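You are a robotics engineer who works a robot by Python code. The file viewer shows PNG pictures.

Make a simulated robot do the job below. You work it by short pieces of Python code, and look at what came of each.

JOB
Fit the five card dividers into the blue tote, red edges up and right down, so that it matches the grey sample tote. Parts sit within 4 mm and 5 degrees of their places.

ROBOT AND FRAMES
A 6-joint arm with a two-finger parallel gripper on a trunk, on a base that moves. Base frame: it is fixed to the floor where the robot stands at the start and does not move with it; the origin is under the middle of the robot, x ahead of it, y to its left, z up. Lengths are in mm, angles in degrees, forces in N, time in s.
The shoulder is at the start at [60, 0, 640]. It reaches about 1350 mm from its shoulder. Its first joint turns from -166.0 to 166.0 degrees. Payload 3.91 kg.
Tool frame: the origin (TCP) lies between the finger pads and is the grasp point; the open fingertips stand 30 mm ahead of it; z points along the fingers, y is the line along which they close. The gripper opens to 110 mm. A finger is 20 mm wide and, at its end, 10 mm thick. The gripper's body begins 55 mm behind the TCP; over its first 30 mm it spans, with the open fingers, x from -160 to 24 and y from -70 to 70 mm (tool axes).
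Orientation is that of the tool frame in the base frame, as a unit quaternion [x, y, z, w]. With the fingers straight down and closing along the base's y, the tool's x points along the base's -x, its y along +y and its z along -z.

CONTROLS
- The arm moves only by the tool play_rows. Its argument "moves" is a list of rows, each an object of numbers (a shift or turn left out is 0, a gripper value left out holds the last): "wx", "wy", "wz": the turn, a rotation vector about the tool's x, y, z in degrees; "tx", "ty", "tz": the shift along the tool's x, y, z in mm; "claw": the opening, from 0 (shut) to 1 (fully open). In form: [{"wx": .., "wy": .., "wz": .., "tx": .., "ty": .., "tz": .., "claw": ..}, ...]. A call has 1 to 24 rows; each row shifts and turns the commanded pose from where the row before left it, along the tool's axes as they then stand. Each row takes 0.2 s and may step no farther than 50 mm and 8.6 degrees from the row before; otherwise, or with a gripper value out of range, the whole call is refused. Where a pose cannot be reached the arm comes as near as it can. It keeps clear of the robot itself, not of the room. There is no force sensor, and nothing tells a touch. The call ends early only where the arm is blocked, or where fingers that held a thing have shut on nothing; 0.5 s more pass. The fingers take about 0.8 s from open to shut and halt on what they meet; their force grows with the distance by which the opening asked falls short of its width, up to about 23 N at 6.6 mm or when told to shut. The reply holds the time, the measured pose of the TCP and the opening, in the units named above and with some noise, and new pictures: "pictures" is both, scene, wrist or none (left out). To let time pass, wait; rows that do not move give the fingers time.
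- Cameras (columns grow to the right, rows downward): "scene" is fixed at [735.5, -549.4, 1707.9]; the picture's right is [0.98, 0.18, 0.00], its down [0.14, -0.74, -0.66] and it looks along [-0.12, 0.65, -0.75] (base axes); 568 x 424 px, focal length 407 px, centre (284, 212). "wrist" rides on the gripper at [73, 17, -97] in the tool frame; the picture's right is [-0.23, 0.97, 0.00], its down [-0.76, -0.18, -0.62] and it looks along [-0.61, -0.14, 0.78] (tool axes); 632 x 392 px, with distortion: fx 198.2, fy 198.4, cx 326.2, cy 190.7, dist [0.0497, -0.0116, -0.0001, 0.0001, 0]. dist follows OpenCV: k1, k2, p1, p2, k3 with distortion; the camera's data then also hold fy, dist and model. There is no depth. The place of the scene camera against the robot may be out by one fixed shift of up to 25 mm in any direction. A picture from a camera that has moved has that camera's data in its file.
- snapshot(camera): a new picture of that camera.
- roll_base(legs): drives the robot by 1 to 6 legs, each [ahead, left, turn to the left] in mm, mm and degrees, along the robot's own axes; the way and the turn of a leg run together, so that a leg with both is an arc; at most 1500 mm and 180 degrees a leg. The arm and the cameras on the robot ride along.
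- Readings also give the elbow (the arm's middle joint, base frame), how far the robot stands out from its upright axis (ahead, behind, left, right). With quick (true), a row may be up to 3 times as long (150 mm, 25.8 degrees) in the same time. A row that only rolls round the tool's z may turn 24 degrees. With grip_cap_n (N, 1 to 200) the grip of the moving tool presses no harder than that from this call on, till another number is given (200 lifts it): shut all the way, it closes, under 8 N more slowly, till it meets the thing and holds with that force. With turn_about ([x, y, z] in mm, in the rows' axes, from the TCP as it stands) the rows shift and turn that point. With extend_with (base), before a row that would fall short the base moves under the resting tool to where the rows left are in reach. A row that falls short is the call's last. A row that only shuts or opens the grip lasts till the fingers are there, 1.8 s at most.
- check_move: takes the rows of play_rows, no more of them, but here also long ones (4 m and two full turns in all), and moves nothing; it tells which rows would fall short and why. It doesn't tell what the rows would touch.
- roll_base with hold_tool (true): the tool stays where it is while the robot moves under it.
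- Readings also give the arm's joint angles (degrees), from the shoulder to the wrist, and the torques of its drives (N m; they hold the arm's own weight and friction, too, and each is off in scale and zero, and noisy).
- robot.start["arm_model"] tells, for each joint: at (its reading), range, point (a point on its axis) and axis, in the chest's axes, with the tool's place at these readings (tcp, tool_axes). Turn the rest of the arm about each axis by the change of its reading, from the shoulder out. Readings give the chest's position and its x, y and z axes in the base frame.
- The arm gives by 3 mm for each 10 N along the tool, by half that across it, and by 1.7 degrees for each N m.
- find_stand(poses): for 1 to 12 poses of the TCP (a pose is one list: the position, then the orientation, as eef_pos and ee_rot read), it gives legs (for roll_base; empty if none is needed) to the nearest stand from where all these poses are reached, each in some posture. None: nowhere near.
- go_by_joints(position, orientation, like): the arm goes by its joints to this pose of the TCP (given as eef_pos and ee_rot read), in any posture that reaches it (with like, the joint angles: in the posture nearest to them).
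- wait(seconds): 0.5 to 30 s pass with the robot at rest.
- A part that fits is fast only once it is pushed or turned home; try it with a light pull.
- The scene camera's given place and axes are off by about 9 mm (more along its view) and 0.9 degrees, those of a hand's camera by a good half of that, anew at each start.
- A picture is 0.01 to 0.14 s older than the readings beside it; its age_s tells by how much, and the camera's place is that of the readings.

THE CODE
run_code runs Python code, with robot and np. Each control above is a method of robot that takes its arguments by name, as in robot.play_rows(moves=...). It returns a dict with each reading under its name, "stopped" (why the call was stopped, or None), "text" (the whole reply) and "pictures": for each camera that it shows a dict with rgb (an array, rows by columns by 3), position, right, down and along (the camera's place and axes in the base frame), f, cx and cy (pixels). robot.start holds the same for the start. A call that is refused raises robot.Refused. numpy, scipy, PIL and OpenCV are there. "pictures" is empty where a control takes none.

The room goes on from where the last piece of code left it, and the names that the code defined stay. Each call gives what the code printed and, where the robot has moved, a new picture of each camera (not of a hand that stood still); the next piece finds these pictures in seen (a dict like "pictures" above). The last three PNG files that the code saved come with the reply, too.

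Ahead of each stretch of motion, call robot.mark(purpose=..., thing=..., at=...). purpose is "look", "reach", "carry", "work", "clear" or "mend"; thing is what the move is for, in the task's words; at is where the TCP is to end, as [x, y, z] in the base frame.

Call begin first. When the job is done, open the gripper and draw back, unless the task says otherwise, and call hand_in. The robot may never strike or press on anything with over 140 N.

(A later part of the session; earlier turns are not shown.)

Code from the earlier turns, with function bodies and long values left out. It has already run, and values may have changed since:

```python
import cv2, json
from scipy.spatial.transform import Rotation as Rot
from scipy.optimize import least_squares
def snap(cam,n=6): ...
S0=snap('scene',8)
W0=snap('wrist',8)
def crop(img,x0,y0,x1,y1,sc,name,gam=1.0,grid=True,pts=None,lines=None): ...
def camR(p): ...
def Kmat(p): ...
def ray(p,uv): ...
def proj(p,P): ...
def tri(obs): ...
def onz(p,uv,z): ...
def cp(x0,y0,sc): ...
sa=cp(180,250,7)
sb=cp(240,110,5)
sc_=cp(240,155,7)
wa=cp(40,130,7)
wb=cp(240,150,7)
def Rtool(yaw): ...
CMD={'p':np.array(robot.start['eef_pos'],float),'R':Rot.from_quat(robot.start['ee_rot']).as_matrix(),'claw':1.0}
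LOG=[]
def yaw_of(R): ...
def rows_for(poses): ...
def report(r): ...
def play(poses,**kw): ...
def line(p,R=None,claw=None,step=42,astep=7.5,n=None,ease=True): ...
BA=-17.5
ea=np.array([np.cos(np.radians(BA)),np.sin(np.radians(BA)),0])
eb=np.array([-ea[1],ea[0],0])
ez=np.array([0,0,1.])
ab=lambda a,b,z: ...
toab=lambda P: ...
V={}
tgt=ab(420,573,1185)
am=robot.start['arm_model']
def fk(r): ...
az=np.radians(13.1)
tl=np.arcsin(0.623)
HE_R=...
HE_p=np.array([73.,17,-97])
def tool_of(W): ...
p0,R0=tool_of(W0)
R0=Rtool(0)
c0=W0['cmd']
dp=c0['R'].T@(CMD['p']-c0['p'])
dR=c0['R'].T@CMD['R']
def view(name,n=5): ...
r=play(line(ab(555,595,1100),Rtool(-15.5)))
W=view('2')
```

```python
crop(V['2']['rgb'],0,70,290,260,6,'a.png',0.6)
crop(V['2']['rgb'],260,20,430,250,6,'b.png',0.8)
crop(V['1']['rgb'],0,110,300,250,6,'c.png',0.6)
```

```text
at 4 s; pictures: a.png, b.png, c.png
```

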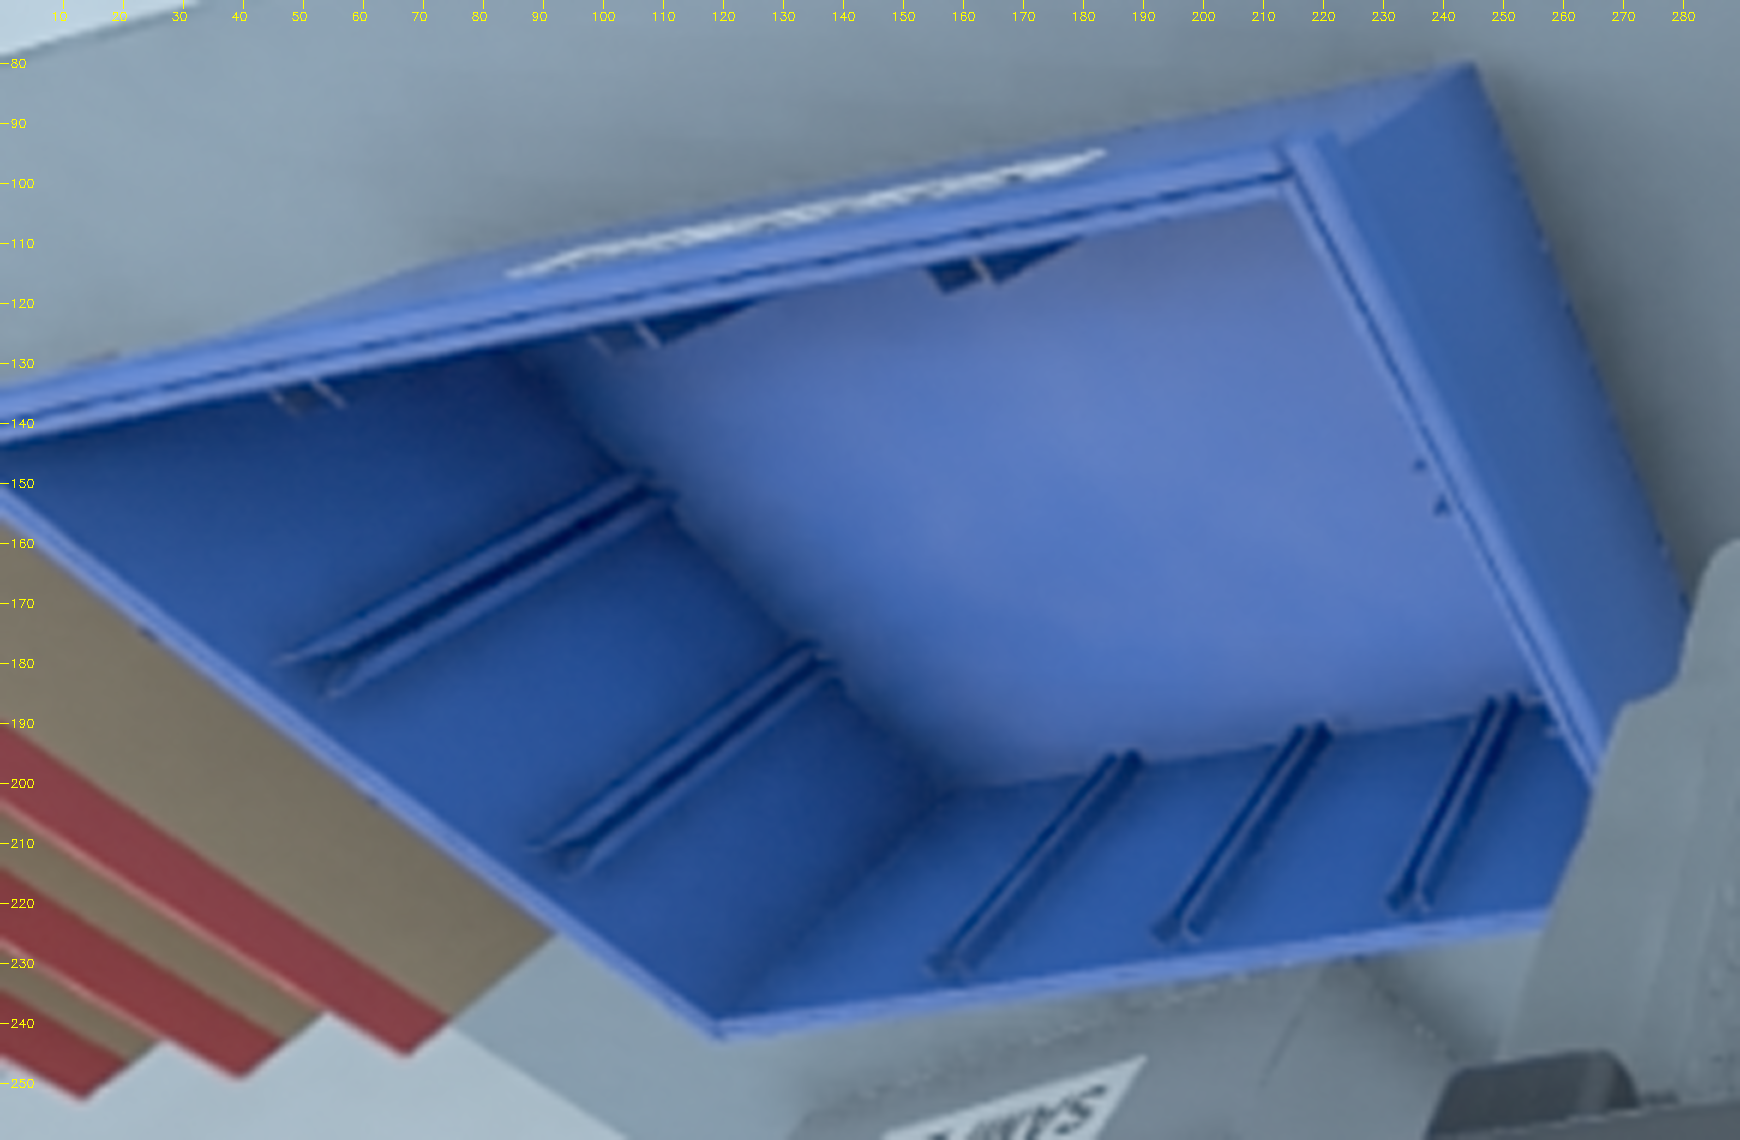

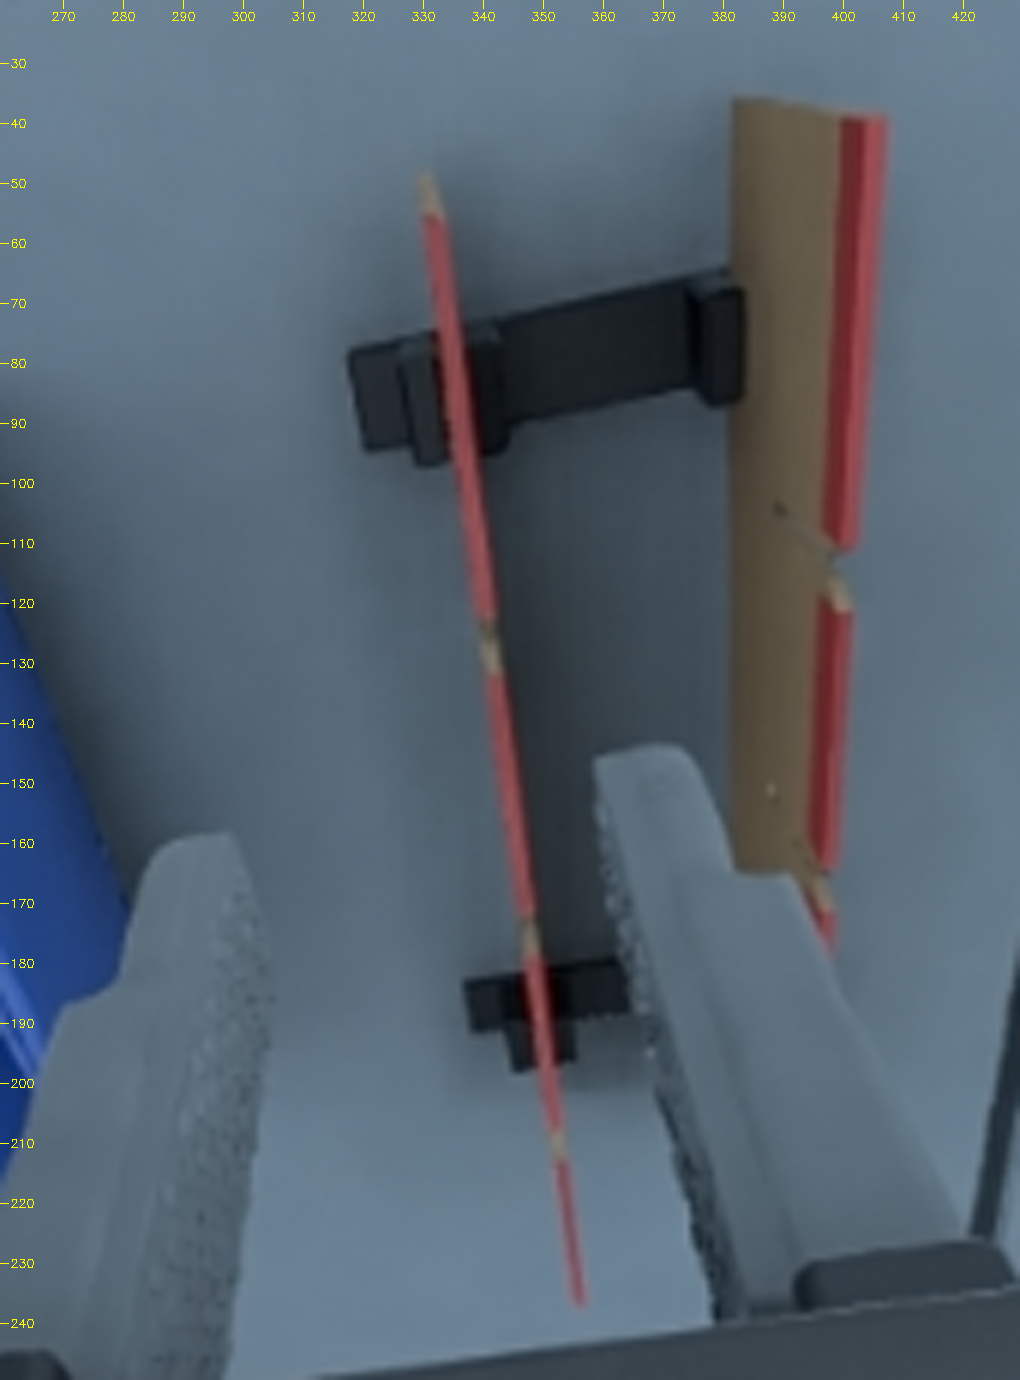

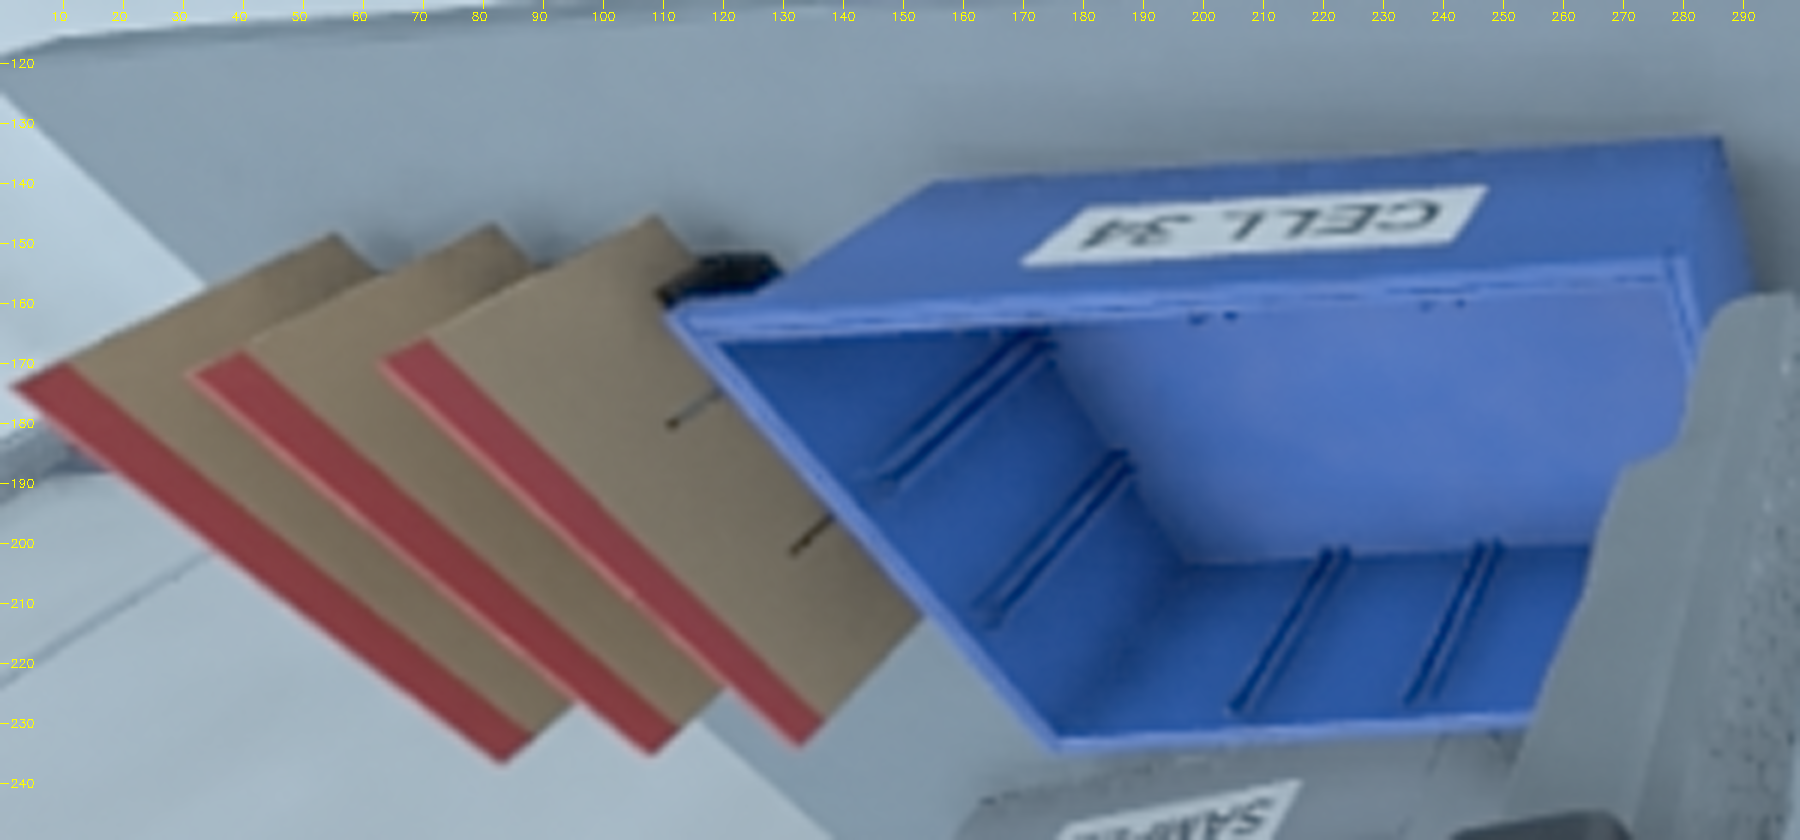

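```python
V['S']=S0
P0=dict(hr0=0,hr1=0,hr2=0,ht0=0,ht1=0,ht2=0,sr0=0,sr1=0,sr2=0,st0=0,st1=0,st2=0,
 Ta=622,Tb=322,Ty=0,hw=96,hl=146,ro=9,wt=3,zr=948,zt=840,zf=843,
 LL=290,LS=190,H=100,zd=946,th=3.,
 L1a=657,L1b=608,L1y=0,L1l=0,L2a=657,L2b=678,L2y=0,L2l=0,
 S1a=622,S1b=-52,S1y=0,S1l=0,S2a=622,S2b=8,S2y=0,S2l=0,S3a=622,S3b=68,S3y=0,S3l=0,fx=10,fz=30,mw=10,rs=32,rl=73,zrib=938,rd=6)
SIG=dict(hr0=.6,hr1=.6,hr2=.6,ht0=4,ht1=4,ht2=4,sr0=1,sr1=1,sr2=1,st0=18,st1=18,st2=18,fx=1.0,fz=.7,th=.7,rd=2,wt=1.5)
for k in('L1','L2','S1','S2','S3'): SIG[k+'l']=1.0
def Rz(d): return Rot.from_euler('z',d,degrees=True).as_matrix()
def rv(v): return Rot.from_rotvec(np.radians(v)).as_matrix()
def tool(P,name):
    p,R=tool_of(V[name])
    if 'v'+name+'r0' in P:
        p=p+np.array([P['v'+name+'t%d'%i] for i in range(3)]); R=R@rv([P['v'+name+'r%d'%i] for i in range(3)])
    return p,R
def cam(P,name):
    W=V[name]; c={k:W[k] for k in('f','cx','cy','fy','dist') if k in W}
    if name.startswith('S'):
        R=camR(W)@rv([P['sr0'],P['sr1'],P['sr2']]); p=W['position']+np.array([P['st0'],P['st1'],P['st2']])
    else:
        tp,tR=tool(P,name); R=tR@HE_R@rv([P['hr0'],P['hr1'],P['hr2']]); p=tp+tR@(HE_p+np.array([P['ht0'],P['ht1'],P['ht2']]))
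    c.update(position=p,right=R[:,0],down=R[:,1],along=R[:,2]); return c
def T(P,x,y,z): return ab(P['Ta'],P['Tb'],0)+Rz(BA+P['Ty'])@np.array([x,y,z])
def D(P,k,x,y,d):  # x along, y across, d depth below top
    return ab(P[k+'a'],P[k+'b'],P['zd'])+Rz(BA+P[k+'y'])@rv([P[k+'l'],0,0])@np.array([x,y,-d])
def Dc(k,sx,top,sy=0): return lambda P:D(P,k,sx*P['L'+k[0]]/2,sy*P['th']/2,0 if top else P['H'])
Tin=lambda sx,sy:(lambda P:T(P,sx*P['hw'],sy*P['hl'],P['zr']))
Tout=lambda sx,sy:(lambda P:T(P,sx*(P['hw']+P['ro']),sy*(P['hl']+P['ro']),P['zr']))
Tbot=lambda sx,sy:(lambda P:T(P,sx*(P['hw']+P['wt']),sy*(P['hl']+P['wt']),P['zt']))
Tfl=lambda sx,sy:(lambda P:T(P,sx*P['hw'],sy*P['hl'],P['zf']))
def Fin(name,y):
    def f(P):
        p,R=tool(P,name); return p+R@np.array([P['fx'],y,P['fz']])
    return f
Sl=lambda k,i,s,sy=0:(lambda P:D(P,k,i*P['rl']+s*P['mw']/2,sy*P['th']/2,0))
a2=cp(0,70,6);b2=cp(260,20,6);c1=cp(0,110,6);f1=cp(0,0,3)
OBS=[('S',Dc('S3',-1,1),sa(357,170)),('S',Dc('S3',1,1),sa(895,418)),('S',Dc('S2',-1,1),sa(248,320)),('S',Dc('S2',1,1),sa(803,592)),('S',Dc('S1',-1,1),sa(128,482)),('S',Dc('S1',1,1),sa(700,778)),
('S',Dc('S3',-1,0,-1),sa(385,333)),('S',Dc('S3',1,0,-1),sa(885,573)),('S',Dc('S2',-1,0,-1),sa(287,475)),('S',Dc('S2',1,0,-1),sa(797,740)),('S',Dc('S1',-1,0,-1),sa(182,635)),('S',Dc('S1',1,0,-1),sa(703,915)),
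('S',Dc('L1',-1,1),sb(417,136)),('S',Dc('L1',1,1),sb(894,282)),('S',Dc('L2',-1,1),sb(463,70)),('S',Dc('L2',1,1),sb(927,210)),('S',Dc('L1',-1,0),sb(407,263)),('S',Dc('L1',1,0),sb(853,410)),
('S',Tout(-1,-1),sc_(70,603)),('S',Tout(1,-1),sc_(642,845)),('S',Tout(-1,1),sc_(473,55)),('S',Tout(1,1),sc_(972,226)),
('S',Tin(-1,-1),sc_(110,592)),('S',Tin(-1,1),sc_(483,80)),('S',Tin(1,1),sc_(936,234)),('S',Tbot(-1,-1),sc_(115,773)),('S',Tbot(1,-1),sc_(607,997)),
('0',Dc('S3',-1,1),wa(512,503)),('0',Dc('S3',1,1,-1),wa(780,842)),('0',Dc('S2',-1,1),wa(308,492)),('0',Dc('S2',1,1,-1),wa(620,836)),('0',Dc('S1',-1,1),wa(105,482)),('0',Dc('S1',1,1,-1),wa(457,829)),
('0',Dc('S3',-1,0),wa(737,330)),('0',Dc('S2',-1,0),wa(563,317)),('0',Dc('S1',-1,0),wa(388,308)),('0',Tout(-1,-1),wa(822,503)),('0',Tbot(-1,-1),wa(1022,338)),('0',Tbot(-1,1),wb(386,247)),('0',Tin(-1,-1),wa(860,526)),
('0',Dc('L1',-1,1),wb(724,412)),('0',Dc('L2',-1,1),wb(921,425)),('0',Dc('L1',-1,0),wb(710,248)),('0',Dc('L2',-1,0),wb(877,260)),
('1',Dc('S1',-1,1,-1),c1(8,386)),('1',Dc('S1',1,1,-1),c1(501,768)),('1',Dc('S2',-1,1,-1),c1(185,375)),('1',Dc('S2',1,1,-1),c1(651,759)),('1',Dc('S3',-1,1,-1),c1(378,363)),('1',Dc('S3',1,1,-1),c1(799,750)),
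('1',Dc('S1',-1,0),c1(335,232)),('1',Dc('S2',-1,0),c1(492,223)),('1',Dc('S3',-1,0),c1(655,213)),
('1',Tout(-1,-1),c1(665,317)),('1',Tin(-1,-1),c1(718,343)),('1',Tout(1,-1),c1(1050,754)),('1',Tin(1,-1),c1(1060,737)),('1',Tbot(-1,-1),c1(935,182)),('1',Tbot(-1,1),c1(1721,136)),('1',Tout(-1,1),c1(1688,256)),('1',Tfl(1,-1),c1(1183,563)),
('1',Dc('L1',1,1),f1(1051,728)),('1',Dc('L1',-1,0),f1(1042,369)),('1',Dc('L2',-1,0),f1(1140,361)),('1',Dc('L2',-1,1),f1(1175,418)),
('2',Dc('S1',1,1,-1),a2(82,1104)),('2',Dc('S2',1,1,-1),a2(240,1082)),('2',Dc('S3',1,1,-1),a2(405,1059)),('2',Tout(1,-1),a2(714,1042)),('2',Tin(1,-1),a2(720,1018)),('2',Tbot(-1,1),a2(1474,62)),('2',Tin(-1,1),a2(1280,197)),('2',Tfl(1,-1),a2(945,790)),
('2',Dc('L1',-1,1),b2(433,214)),('2',Dc('L1',1,1),b2(580,1306)),('2',Dc('L1',-1,0),b2(426,173)),('2',Dc('L2',-1,1,1),b2(888,116)),('2',Dc('L2',-1,1,-1),b2(866,118)),('2',Dc('L2',-1,0,-1),b2(733,97)),
('2',Sl('L1',-1,-1),b2(487,622)),('2',Sl('L1',-1,1),b2(494,674)),('2',Sl('L1',0,-1),b2(528,920)),('2',Sl('L1',0,1),b2(533,957)),('2',Sl('L1',1,-1),b2(557,1133)),('2',Sl('L1',1,1),b2(560,1160)),
('2',Sl('L2',-1,-1,1),b2(858,548)),('2',Sl('L2',-1,1,1),b2(853,610)),
('2',Fin('2',-20.2),b2(232,832)),('2',Fin('2',20.2),b2(593,759)),('0',Fin('0',-55),wb(85,124))]
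def solve(P,obs,edges=(),free=None,prior=None,verbose=True,wpt=0.5):
    prior=prior or P0
    keys=free or list(P.keys())
    names=sorted({o[0] for o in obs}|{e[0] for e in edges})
    def res(x,split=False):
        Q=dict(P);Q.update(zip(keys,x)); C={n:cam(Q,n) for n in names}
        r=[(proj(C[o[0]],o[1](Q))[0]-o[2])/(o[3] if len(o)>3 else wpt) for o in obs]
        re=[]
        for n,f,pts,w in edges:
            A,B=f(Q); c=C[n]; R=camR(c); nn=R.T@np.cross(A-c['position'],B-c['position']); nn/=np.hypot(nn[0],nn[1])
            re.append((pts@nn)*c['f']*w)
        pr=[(Q[k]-prior.get(k,P[k]))/SIG.get(k,30) for k in keys]
        if split: return r,re
        return np.concatenate(r+re+[pr])
    s=least_squares(res,[P[k] for k in keys],loss='soft_l1',f_scale=1.5,max_nfev=40)
    Q=dict(P);Q.update(zip(keys,s.x)); sd=np.sqrt(np.diag(np.linalg.inv(s.jac.T@s.jac)))
    r,re=res(s.x,True)
    if verbose:
        print('  '.join('%s=%.2f(%.2f)'%(k,Q[k],d) for k,d in zip(keys,sd)))
        if r: print('rms',np.sqrt(np.mean(np.square(r)))*wpt,[(i,obs[i][0],np.round(x*wpt,1).tolist()) for i,x in enumerate(r) if np.linalg.norm(x)*wpt>1.0])
    return Q,re
for n in '012':
    for i in range(3):
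        P0['v%sr%d'%(n,i)]=0;P0['v%st%d'%(n,i)]=0;SIG['v%sr%d'%(n,i)]=0.1;SIG['v%st%d'%(n,i)]=0.4
import time;t=time.time()
P,_=solve(P0,OBS);print(time.time()-t)
crop(V['0']['rgb'],390,115,470,195,10,'a.png',0.8)
crop(V['0']['rgb'],200,150,280,230,10,'b.png',0.8)
```

```text
hr0=-0.42(0.13)  hr1=0.38(0.13)  hr2=-0.57(0.17)  ht0=-0.84(1.12)  ht1=-4.33(0.41)  ht2=7.47(1.11)  sr0=0.21(0.18)  sr1=-0.67(0.22)  sr2=0.29(0.19)  st0=4.26(4.67)  st1=0.47(4.22)  st2=3.81(3.85)  Ta=618.16(1.53)  Tb=324.40(1.16)  Ty=0.26(0.22)  hw=94.28(0.49)  hl=144.73(0.66)  ro=9.51(0.40)  wt=3.33(0.43)  zr=954.39(1.65)  zt=848.40(2.08)  zf=851.99(2.21)  LL=287.69(1.41)  LS=187.95(0.87)  H=99.84(0.66)  zd=953.18(1.68)  th=2.97(0.43)  L1a=647.98(1.53)  L1b=605.46(0.76)  L1y=0.15(0.23)  L1l=0.36(0.36)  L2a=647.63(1.57)  L2b=675.87(1.18)  L2y=0.26(0.40)  L2l=0.19(0.35)  S1a=619.88(2.38)  S1b=-47.10(2.54)  S1y=0.33(0.32)  S1l=0.04(0.43)  S2a=619.67(2.23)  S2b=13.01(2.29)  S2y=0.49(0.32)  S2l=0.07(0.44)  S3a=619.37(2.08)  S3b=73.57(2.05)  S3y=0.44(0.32)  S3l=0.17(0.44)  fx=9.86(0.97)  fz=29.88(0.70)  mw=11.34(0.57)  rs=32.00(30.00)  rl=71.99(0.50)  zrib=938.00(30.00)  rd=6.00(2.00)  v0r0=0.06(0.08)  v0t0=0.07(0.40)  v0r1=-0.08(0.10)  v0t1=0.03(0.39)  v0r2=0.02(0.08)  v0t2=0.26(0.43)  v1r0=-0.14(0.08)  v1t0=0.02(0.37)  v1r1=0.03(0.08)  v1t1=0.15(0.37)  v1r2=-0.11(0.08)  v1t2=-0.00(0.37)  v2r0=0.05(0.08)  v2t0=-0.09(0.39)  v2r1=0.03(0.09)  v2t1=-0.19(0.40)  v2r2=0.04(0.08)  v2t2=-0.26(0.41)
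rms 0.2872006636830108 [(60, '1', [1.1, 0.3]), (73, '2', [0.1, 1.3])]
7.327104091644287
at 4 s; pictures: a.png, b.png
```

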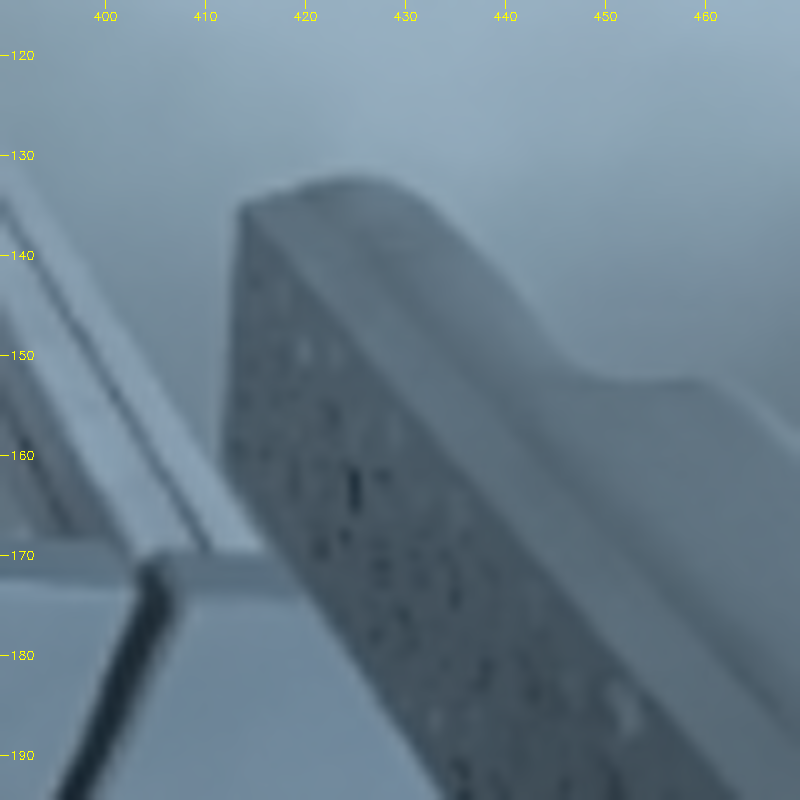

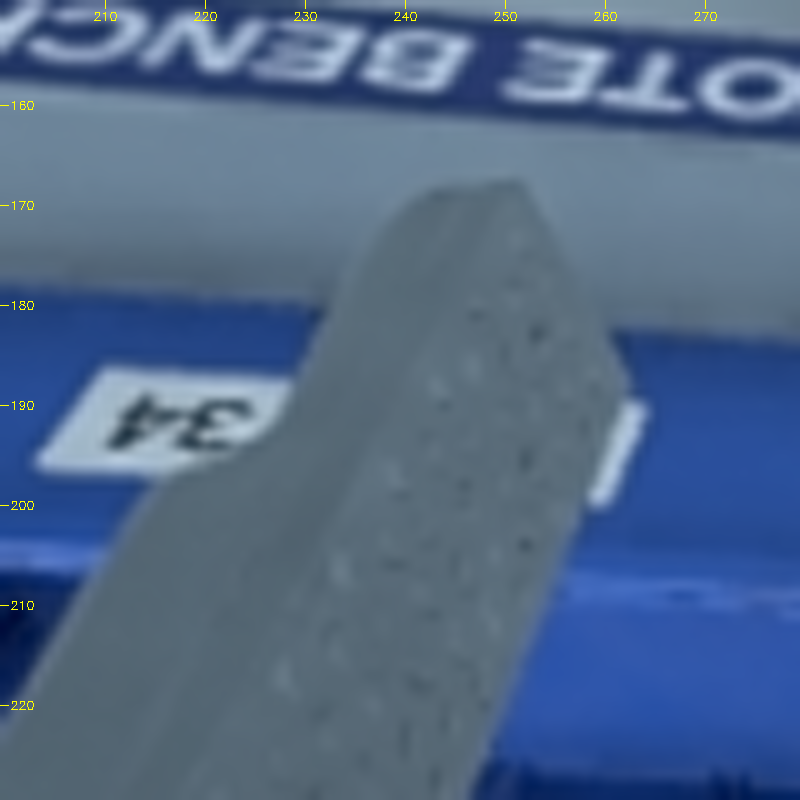

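```python
def Fin(name,y,sx=1):
    def f(P):
        p,R=tool(P,name); return p+R@np.array([sx*P['fx'],y,P['fz']])
    return f
g1=cp(390,115,10);g2=cp(200,150,10)
OBS=OBS[:-1]+[('0',Fin('0',55),g1(239,205)),('0',Fin('0',55,-1),g1(219,468)),('0',Fin('0',-55),g2(521,177)),('0',Fin('0',-55,-1),g2(635,388))]
def addview(n):
    for i in range(3):
        for Q in(P0,P): Q['v%sr%d'%(n,i)]=0;Q['v%st%d'%(n,i)]=0
        SIG['v%sr%d'%(n,i)]=0.1;SIG['v%st%d'%(n,i)]=0.4
P,_=solve(P,OBS)
ERR=np.array([-1.2,-1.4,1.8])
tg=toab(D(P,'L1',0,0,0)); print(tg)
robot.mark(purpose='reach',thing='first long card divider',at=[float(x) for x in D(P,'L1',0,0,8)])
r=play(line(ab(*(tg+[0,0,52]-ERR)),Rtool(BA+0.2),claw=30/110))
W=view('3'); addview('3')
def seg(c,A,B,n=12): return proj(c,np.linspace(A,B,n))
def wire(P,name,divs=('L1','L2','S1','S2','S3')):
    c=cam(P,name);L=[]
    cs=[(-1,-1),(1,-1),(1,1),(-1,1)]
    for F in(Tin,Tout):
        for i in range(4): L.append(seg(c,F(*cs[i])(P),F(*cs[(i+1)%4])(P)))
    for k in divs: L.append(seg(c,Dc(k,-1,1)(P),Dc(k,1,1)(P)))
    return L
crop(W['rgb'],0,0,632,300,3,'a.png',0.7,lines=wire(P,'3'))
crop(W['rgb'],260,0,480,260,5,'b.png',0.8)
```

```text
hr0=-0.42(0.13)  hr1=0.39(0.12)  hr2=-0.57(0.12)  ht0=-0.71(0.38)  ht1=-4.15(0.35)  ht2=6.93(0.82)  sr0=0.21(0.18)  sr1=-0.67(0.21)  sr2=0.29(0.17)  st0=4.29(4.27)  st1=0.64(4.20)  st2=4.37(3.76)  Ta=618.09(1.20)  Tb=324.60(1.13)  Ty=0.26(0.18)  hw=94.30(0.49)  hl=144.74(0.66)  ro=9.51(0.40)  wt=3.33(0.43)  zr=954.88(1.49)  zt=848.88(1.96)  zf=852.46(2.10)  LL=287.75(1.40)  LS=187.97(0.86)  H=99.85(0.66)  zd=953.66(1.53)  th=2.97(0.43)  L1a=647.90(1.12)  L1b=605.68(0.63)  L1y=0.16(0.20)  L1l=0.36(0.36)  L2a=647.54(1.10)  L2b=676.12(1.10)  L2y=0.27(0.38)  L2l=0.19(0.35)  S1a=619.84(1.98)  S1b=-46.92(2.52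)  S1y=0.34(0.30)  S1l=0.04(0.43)  S2a=619.62(1.85)  S2b=13.19(2.28)  S2y=0.49(0.30)  S2l=0.07(0.44)  S3a=619.32(1.73)  S3b=73.75(2.04)  S3y=0.45(0.30)  S3l=0.17(0.44)  fx=9.72(0.18)  fz=29.88(0.70)  mw=11.34(0.57)  rs=32.00(30.00)  rl=72.01(0.50)  zrib=938.00(30.00)  rd=6.00(2.00)  v0r0=0.06(0.08)  v0t0=0.07(0.40)  v0r1=-0.08(0.10)  v0t1=0.03(0.38)  v0r2=0.02(0.08)  v0t2=0.26(0.43)  v1r0=-0.14(0.08)  v1t0=0.01(0.37)  v1r1=0.03(0.08)  v1t1=0.15(0.37)  v1r2=-0.11(0.08)  v1t2=-0.00(0.37)  v2r0=0.06(0.08)  v2t0=-0.09(0.39)  v2r1=0.03(0.09)  v2t1=-0.18(0.39)  v2r2=0.04(0.08)  v2t2=-0.26(0.41)
rms 0.2850935285668667 [(60, '1', [1.1, 0.3]), (73, '2', [0.1, 1.3])]
[647.9  605.68 953.66]
t 5.6 stop None pos [798.9, 383.4, 1003.5] d [-2.71 -0.4  -0.36] drot [0.02 0.11 0.16] yaw -17.14 grip 30.5
   J [-27.5, 23.6, 0.0, 66.1, 0.1, 90.0, 44.6] T [-2.32, -63.34, -0.28, -24.82, -0.97, -0.05, 0.29]
view 3 tool [ 799.66  383.19 1003.68] ab [ 647.42  605.92 1003.68] err ab [-1.68 -1.17 -0.18] rot err ab [0.08 0.07 0.15] yaw -17.15
at 6 s; pictures: scene, wrist, a.png, b.png
```

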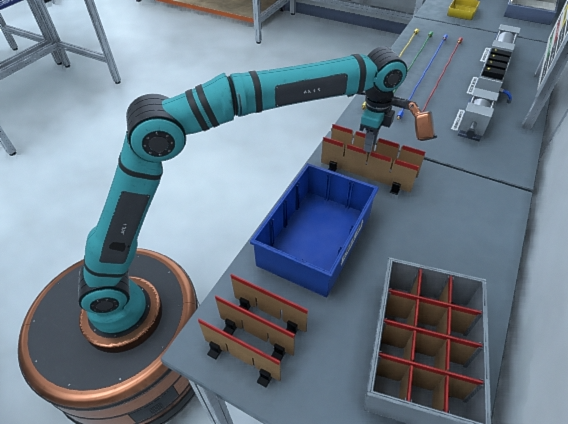

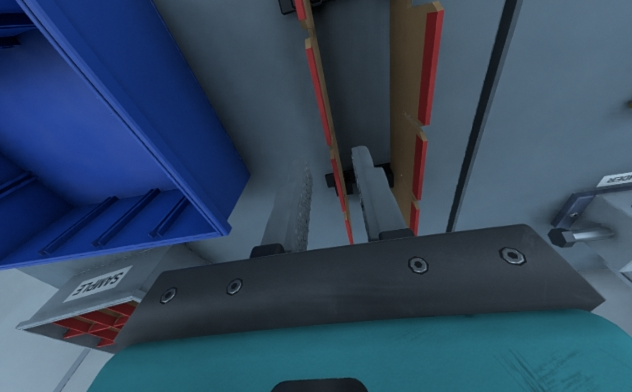

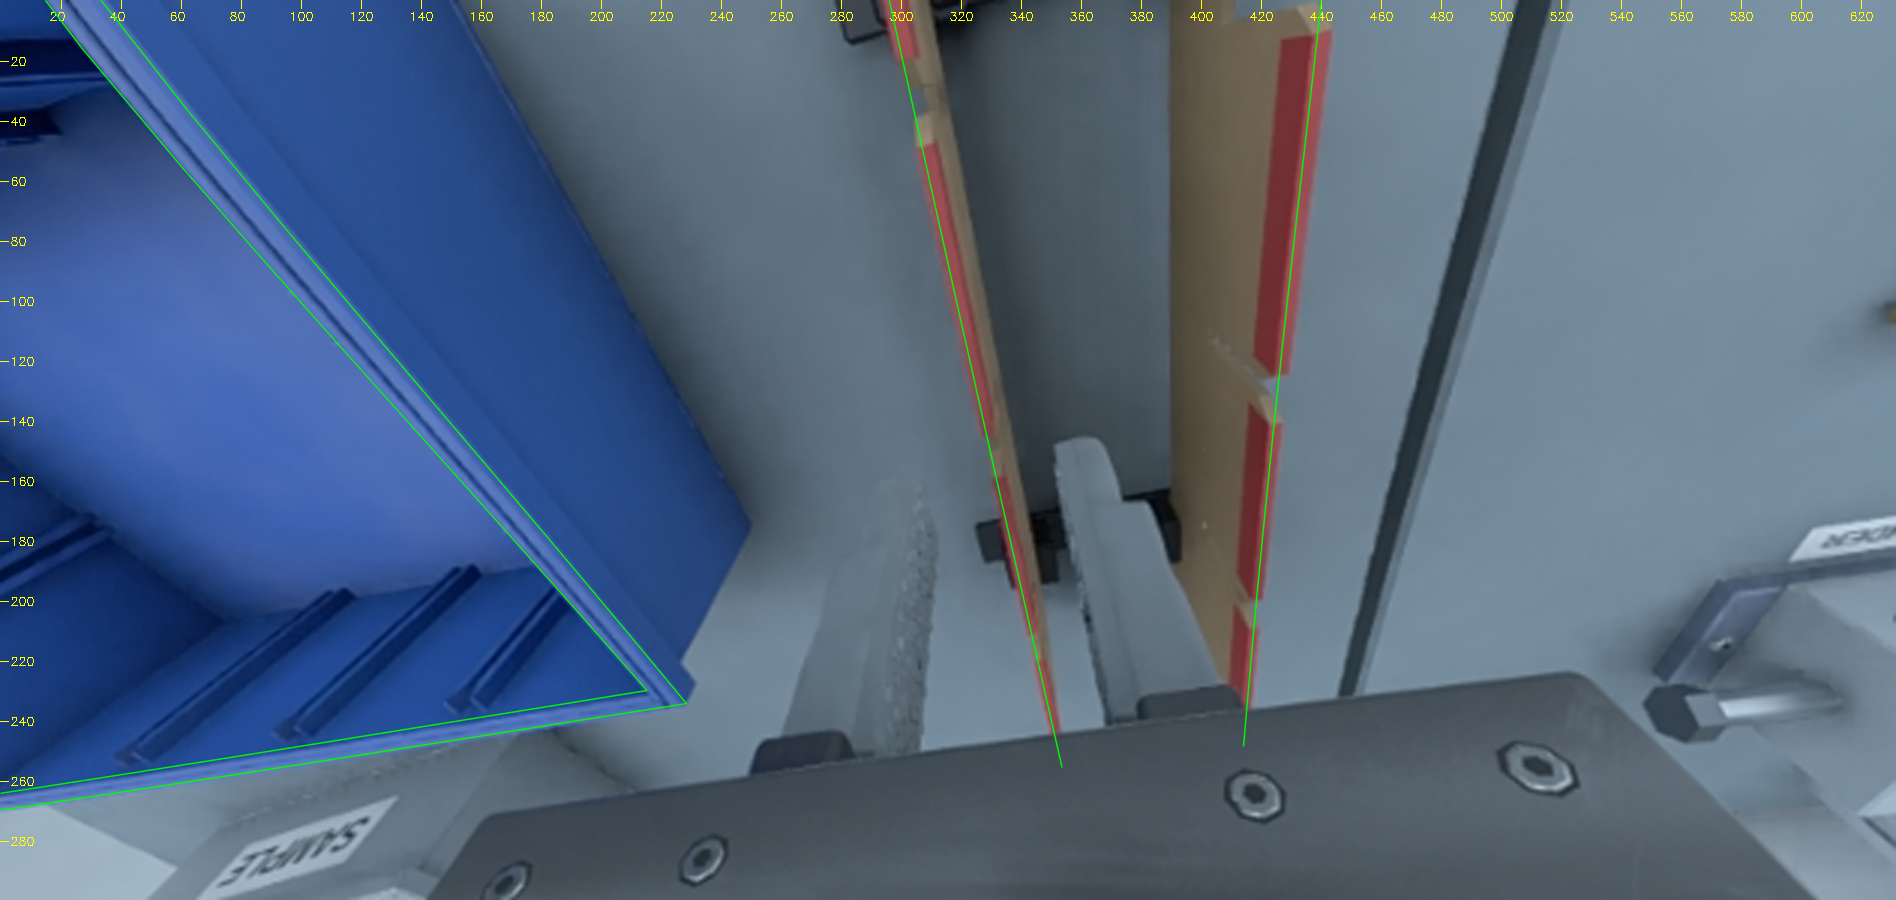

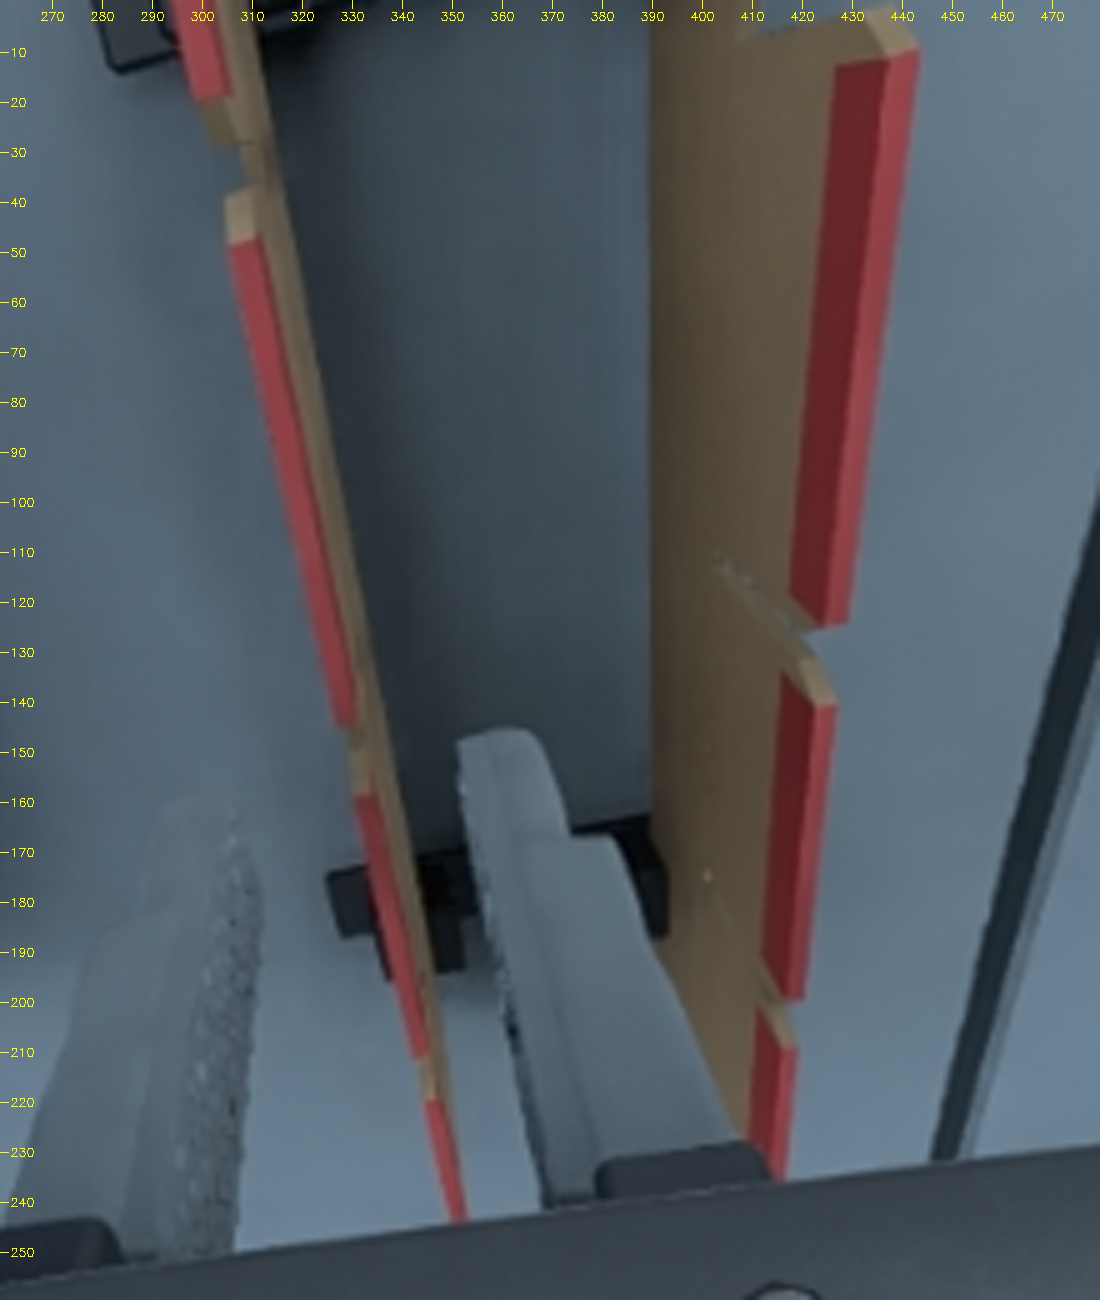

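```python
from scipy.ndimage import map_coordinates
b3=cp(260,0,5)
OBS+=[('3',Sl('L1',-1,-1,-1),b3(196,102)),('3',Sl('L1',-1,1,-1),b3(228,244)),('3',Sl('L1',0,-1,-1),b3(336,728)),('3',Sl('L1',0,1,-1),b3(354,796)),('3',Sl('L1',1,-1,-1),b3(414,1061)),('3',Sl('L1',1,1,-1),b3(424,1101)),
('3',Sl('L2',-1,1,1),b3(920,49)),('3',Sl('L2',-1,1,-1),b3(888,57)),('3',Sl('L2',0,-1,1),b3(847,625)),('3',Sl('L2',0,1,1),b3(837,704)),('3',Sl('L2',1,-1,1),b3(804,1000)),('3',Sl('L2',1,1,1),b3(798,1048)),('3',Fin('3',15.2),b3(456,740)),('3',Tbot(1,1),f1(752,524))]
def gmask(name):
    g=V[name]['read']['grip_width']; m=np.zeros((392,632),np.uint8)
    cv2.fillPoly(m,[np.array([[160,270],[526,222],[607,299],[632,330],[632,392],[84,392],[112,342]])],1)
    c=cam(P,name); p,R=tool(P,name)
    for s in(-1,1):
        for (t,z0,z1) in((10.5,-60,30.5),(17,-60,2)):
            pts=np.array([[x,s*(g/2+y),z] for x in(-10.5,10.5) for y in(0,t) for z in(z0,z1)])
            cv2.fillConvexPoly(m,cv2.convexHull(proj(c,p+pts@R.T).astype(np.int32)),1)
    return cv2.dilate(m,np.ones((7,7),np.uint8))
def undist(W,uv):
    n=cv2.undistortPointsIter(np.array(uv,float)[:,None],Kmat(W),np.array(W.get('dist',np.zeros(5)),float),None,None,(3,100,1e-9))[:,0]
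    return np.c_[n,np.ones(len(n))]
EP={}
def edge(name,f,t0=0.05,t1=0.95,rng=2.0,thr=6,pol=0,sig=0.2,tag='',chan=None):
    W=V[name];c=cam(P,name);A,B=f(P);img=W['rgb'];h,w=img.shape[:2]
    m=np.zeros((h,w)) if name.startswith('S') else gmask(name)
    ts=np.linspace(t0,t1,50);X=A+ts[:,None]*(B-A);uv=proj(c,X);tn=proj(c,X+(B-A)*1e-3)-uv
    out=[];ss=np.arange(-rng-1.5,rng+1.51,0.25)
    for q,t in zip(uv,tn):
        if not(5<q[0]<w-6 and 5<q[1]<h-6) or m[int(q[1]),int(q[0])]: continue
        t=t/np.linalg.norm(t);n=np.array([-t[1],t[0]])
        G=q+ss[:,None,None]*n+np.array([-1.5,-.75,0,.75,1.5])[None,:,None]*t
        pr=np.stack([cv2.remap(img[...,k].astype(np.float32),G[...,0].astype(np.float32),G[...,1].astype(np.float32),cv2.INTER_CUBIC).mean(1) for k in range(3)],1)
        d=pr[6:]-pr[:-6]; s2=ss[3:-3]
        g=np.linalg.norm(d,axis=1) if chan is None else np.abs(d@np.array(chan))
        i=np.argmax(g)
        if i<3 or i>len(g)-4 or g[i]<thr: continue
        gg=np.clip(g[i-3:i+4]-max(g[i-3],g[i+3]),0,None)
        if gg.sum()<=0: continue
        out.append(q+n*(gg@s2[i-3:i+4])/gg.sum())
    if len(out)<6: return []
    out=np.array(out);N=undist(W,out);best=None;rs=np.random.RandomState(0)
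    for _ in range(80):
        i,j=rs.choice(len(N),2,replace=False);l=np.cross(N[i],N[j]);l/=np.hypot(l[0],l[1]);k=np.abs(N@l)*W['f']<0.35
        if best is None or k.sum()>best.sum(): best=k
    if best.sum()<6: return []
    EP.setdefault(name,[]).append(out[best]); f.tag=tag
    return [(name,f,N[best],np.sqrt(2.5/max(best.sum(),20))/sig)]
def E(a,b): return lambda P:(a(P),b(P))
def tote_edges(name,rng=2.0,skip=()):
    c=cam(P,name); q=Rz(BA+P['Ty']).T@(c['position']-T(P,0,0,0)); out=[]
    for tag,ax,s,c0,c1_ in(('near',0,-1,(-1,-1),(-1,1)),('far',0,1,(1,-1),(1,1)),('right',1,-1,(-1,-1),(1,-1)),('left',1,1,(-1,1),(1,1))):
        half=P['hw'] if ax==0 else P['hl']; d=s*q[ax]-half
        L=[]
        if d<-15: L+=[('in',Tin),('out',Tout)]
        elif d<5: L+=[('out',Tout)]
        elif d>45: L+=[('bot',Tbot)]
        for t,F in L:
            if tag+t not in skip: out+=edge(name,E(F(*c0),F(*c1_)),rng=rng,tag=tag+t,thr=14)
    return out
def div_edges(name,k,rng=1.5,bottom=False,t0=.05,t1=.95):
    c=cam(P,name); side=np.sign((c['position']-D(P,k,0,0,0))@(D(P,k,0,1,0)-D(P,k,0,0,0)))
    out=edge(name,E(Dc(k,-1,1,-side),Dc(k,1,1,-side)),rng=rng,tag=k+'top',thr=14,t0=t0,t1=t1)
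    if bottom: out+=edge(name,E(Dc(k,-1,0,side),Dc(k,1,0,side)),rng=rng,tag=k+'bot',thr=8,t0=t0,t1=t1)
    return out
EP={};EDG=[]
for n in 'S0123': EDG+=tote_edges(n,rng=1.25 if n in'S01' else 1.75)
for n in 'S012':
    for k in('S1','S2','S3'): EDG+=div_edges(n,k)
for n in '23':
    EDG+=div_edges(n,'L2',bottom=True)+div_edges(n,'L1',bottom=n=='3')
def erep(edges,re): print([(e[0],e[1].tag,len(r),round(float(np.mean(r)/e[3]),2)) for e,r in zip(edges,re)])
P,re=solve(P,OBS,EDG);erep(EDG,re)
crop(V['3']['rgb'],0,0,632,300,3,'a.png',0.7,pts=np.concatenate(EP['3']))
crop(V['3']['rgb'],20,160,250,270,8,'b.png',0.6)
```

```text
hr0=-0.45(0.09)  hr1=0.50(0.09)  hr2=-0.46(0.10)  ht0=-0.56(0.32)  ht1=-4.54(0.27)  ht2=6.98(0.81)  sr0=-0.04(0.15)  sr1=-0.92(0.18)  sr2=0.68(0.13)  st0=8.05(3.57)  st1=10.96(2.94)  st2=5.34(2.80)  Ta=617.13(0.76)  Tb=326.67(0.74)  Ty=0.02(0.12)  hw=94.44(0.29)  hl=143.99(0.40)  ro=8.82(0.17)  wt=2.87(0.30)  zr=956.46(1.06)  zt=848.54(1.25)  zf=853.20(1.62)  LL=288.49(0.93)  LS=187.43(0.66)  H=98.27(0.55)  zd=953.18(1.08)  th=3.12(0.18)  L1a=648.20(0.63)  L1b=605.92(0.35)  L1y=0.00(0.12)  L1l=0.02(0.14)  L2a=648.26(0.65)  L2b=676.39(0.48)  L2y=-0.00(0.13)  L2l=-0.31(0.14)  S1a=617.55(1.37)  S1b=-41.89(1.63)  S1y=0.08(0.22)  S1l=0.08(0.38)  S2a=617.14(1.28)  S2b=18.87(1.47)  S2y=-0.19(0.22)  S2l=-0.51(0.38)  S3a=617.36(1.19)  S3b=77.89(1.30)  S3y=0.37(0.23)  S3l=0.34(0.39)  fx=9.74(0.17)  fz=29.89(0.70)  mw=12.06(0.20)  rs=32.00(30.00)  rl=72.53(0.35)  zrib=938.00(30.00)  rd=6.00(2.00)  v0r0=0.01(0.07)  v0t0=0.12(0.40)  v0r1=-0.12(0.09)  v0t1=-0.13(0.38)  v0r2=-0.03(0.07)  v0t2=0.33(0.44)  v1r0=-0.22(0.07)  v1t0=0.13(0.37)  v1r1=-0.01(0.07)  v1t1=0.22(0.34)  v1r2=-0.07(0.07)  v1t2=0.12(0.36)  v2r0=0.05(0.07)  v2t0=-0.09(0.32)  v2r1=0.05(0.08)  v2t1=-0.03(0.27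)  v2r2=0.08(0.07)  v2t2=-0.06(0.32)  v3r0=0.07(0.08)  v3t0=-0.15(0.36)  v3r1=0.04(0.09)  v3t1=-0.07(0.32)  v3r2=0.03(0.07)  v3t2=-0.44(0.40)
rms 0.40848450957798627 [(27, '0', [1.0, -0.1]), (29, '0', [1.7, -0.2]), (37, '0', [0.9, -0.8]), (46, '1', [1.1, -0.8]), (60, '1', [0.9, 0.3]), (62, '1', [-0.9, -0.8]), (69, '2', [-0.9, 0.7]), (73, '2', [0.3, 1.1])]
[('S', 'nearin', 50, -0.03), ('S', 'farbot', 18, 0.1), ('S', 'rightbot', 50, -0.03), ('S', 'leftin', 50, -0.05), ('S', 'leftout', 8, -0.27), ('0', 'nearbot', 29, 0.01), ('0', 'rightin', 27, 0.01), ('0', 'rightout', 29, -0.06), ('0', 'leftbot', 38, 0.08), ('1', 'nearbot', 50, -0.03), ('1', 'farin', 29, -0.18), ('1', 'rightin', 50, 0.12), ('1', 'rightout', 39, 0.11), ('1', 'leftbot', 13, 0.13), ('2', 'farin', 43, -0.06), ('2', 'farout', 29, -0.01), ('2', 'rightin', 49, -0.04), ('2', 'rightout', 33, 0.04), ('2', 'leftbot', 28, 0.17), ('3', 'farin', 49, 0.19), ('3', 'farout', 44, -0.13), ('3', 'leftbot', 18, -0.16), ('S', 'S1top', 20, -0.21), ('S', 'S2top', 13, -0.05), ('S', 'S3top', 21, 0.72), ('0', 'S1top', 50, 0.19), ('0', 'S2top', 48, -0.1), ('0', 'S3top', 49, -0.38), ('1', 'S1top', 47, 0.18), ('1', 'S2top', 47, -0.1), ('1', 'S3top', 50, -0.31), ('2', 'S2top', 14, 0.14), ('2', 'S3top', 22, -0.15), ('2', 'L2top', 18, 0.09), ('2', 'L2bot', 23, -0.03), ('2', 'L1top', 38, -0.17), ('3', 'L2top', 25, -0.04), ('3', 'L2bot', 30, 0.07), ('3', 'L1top', 31, 0.14), ('3', 'L1bot', 42, 0.04)]
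at 6 s; pictures: a.png, b.png
```

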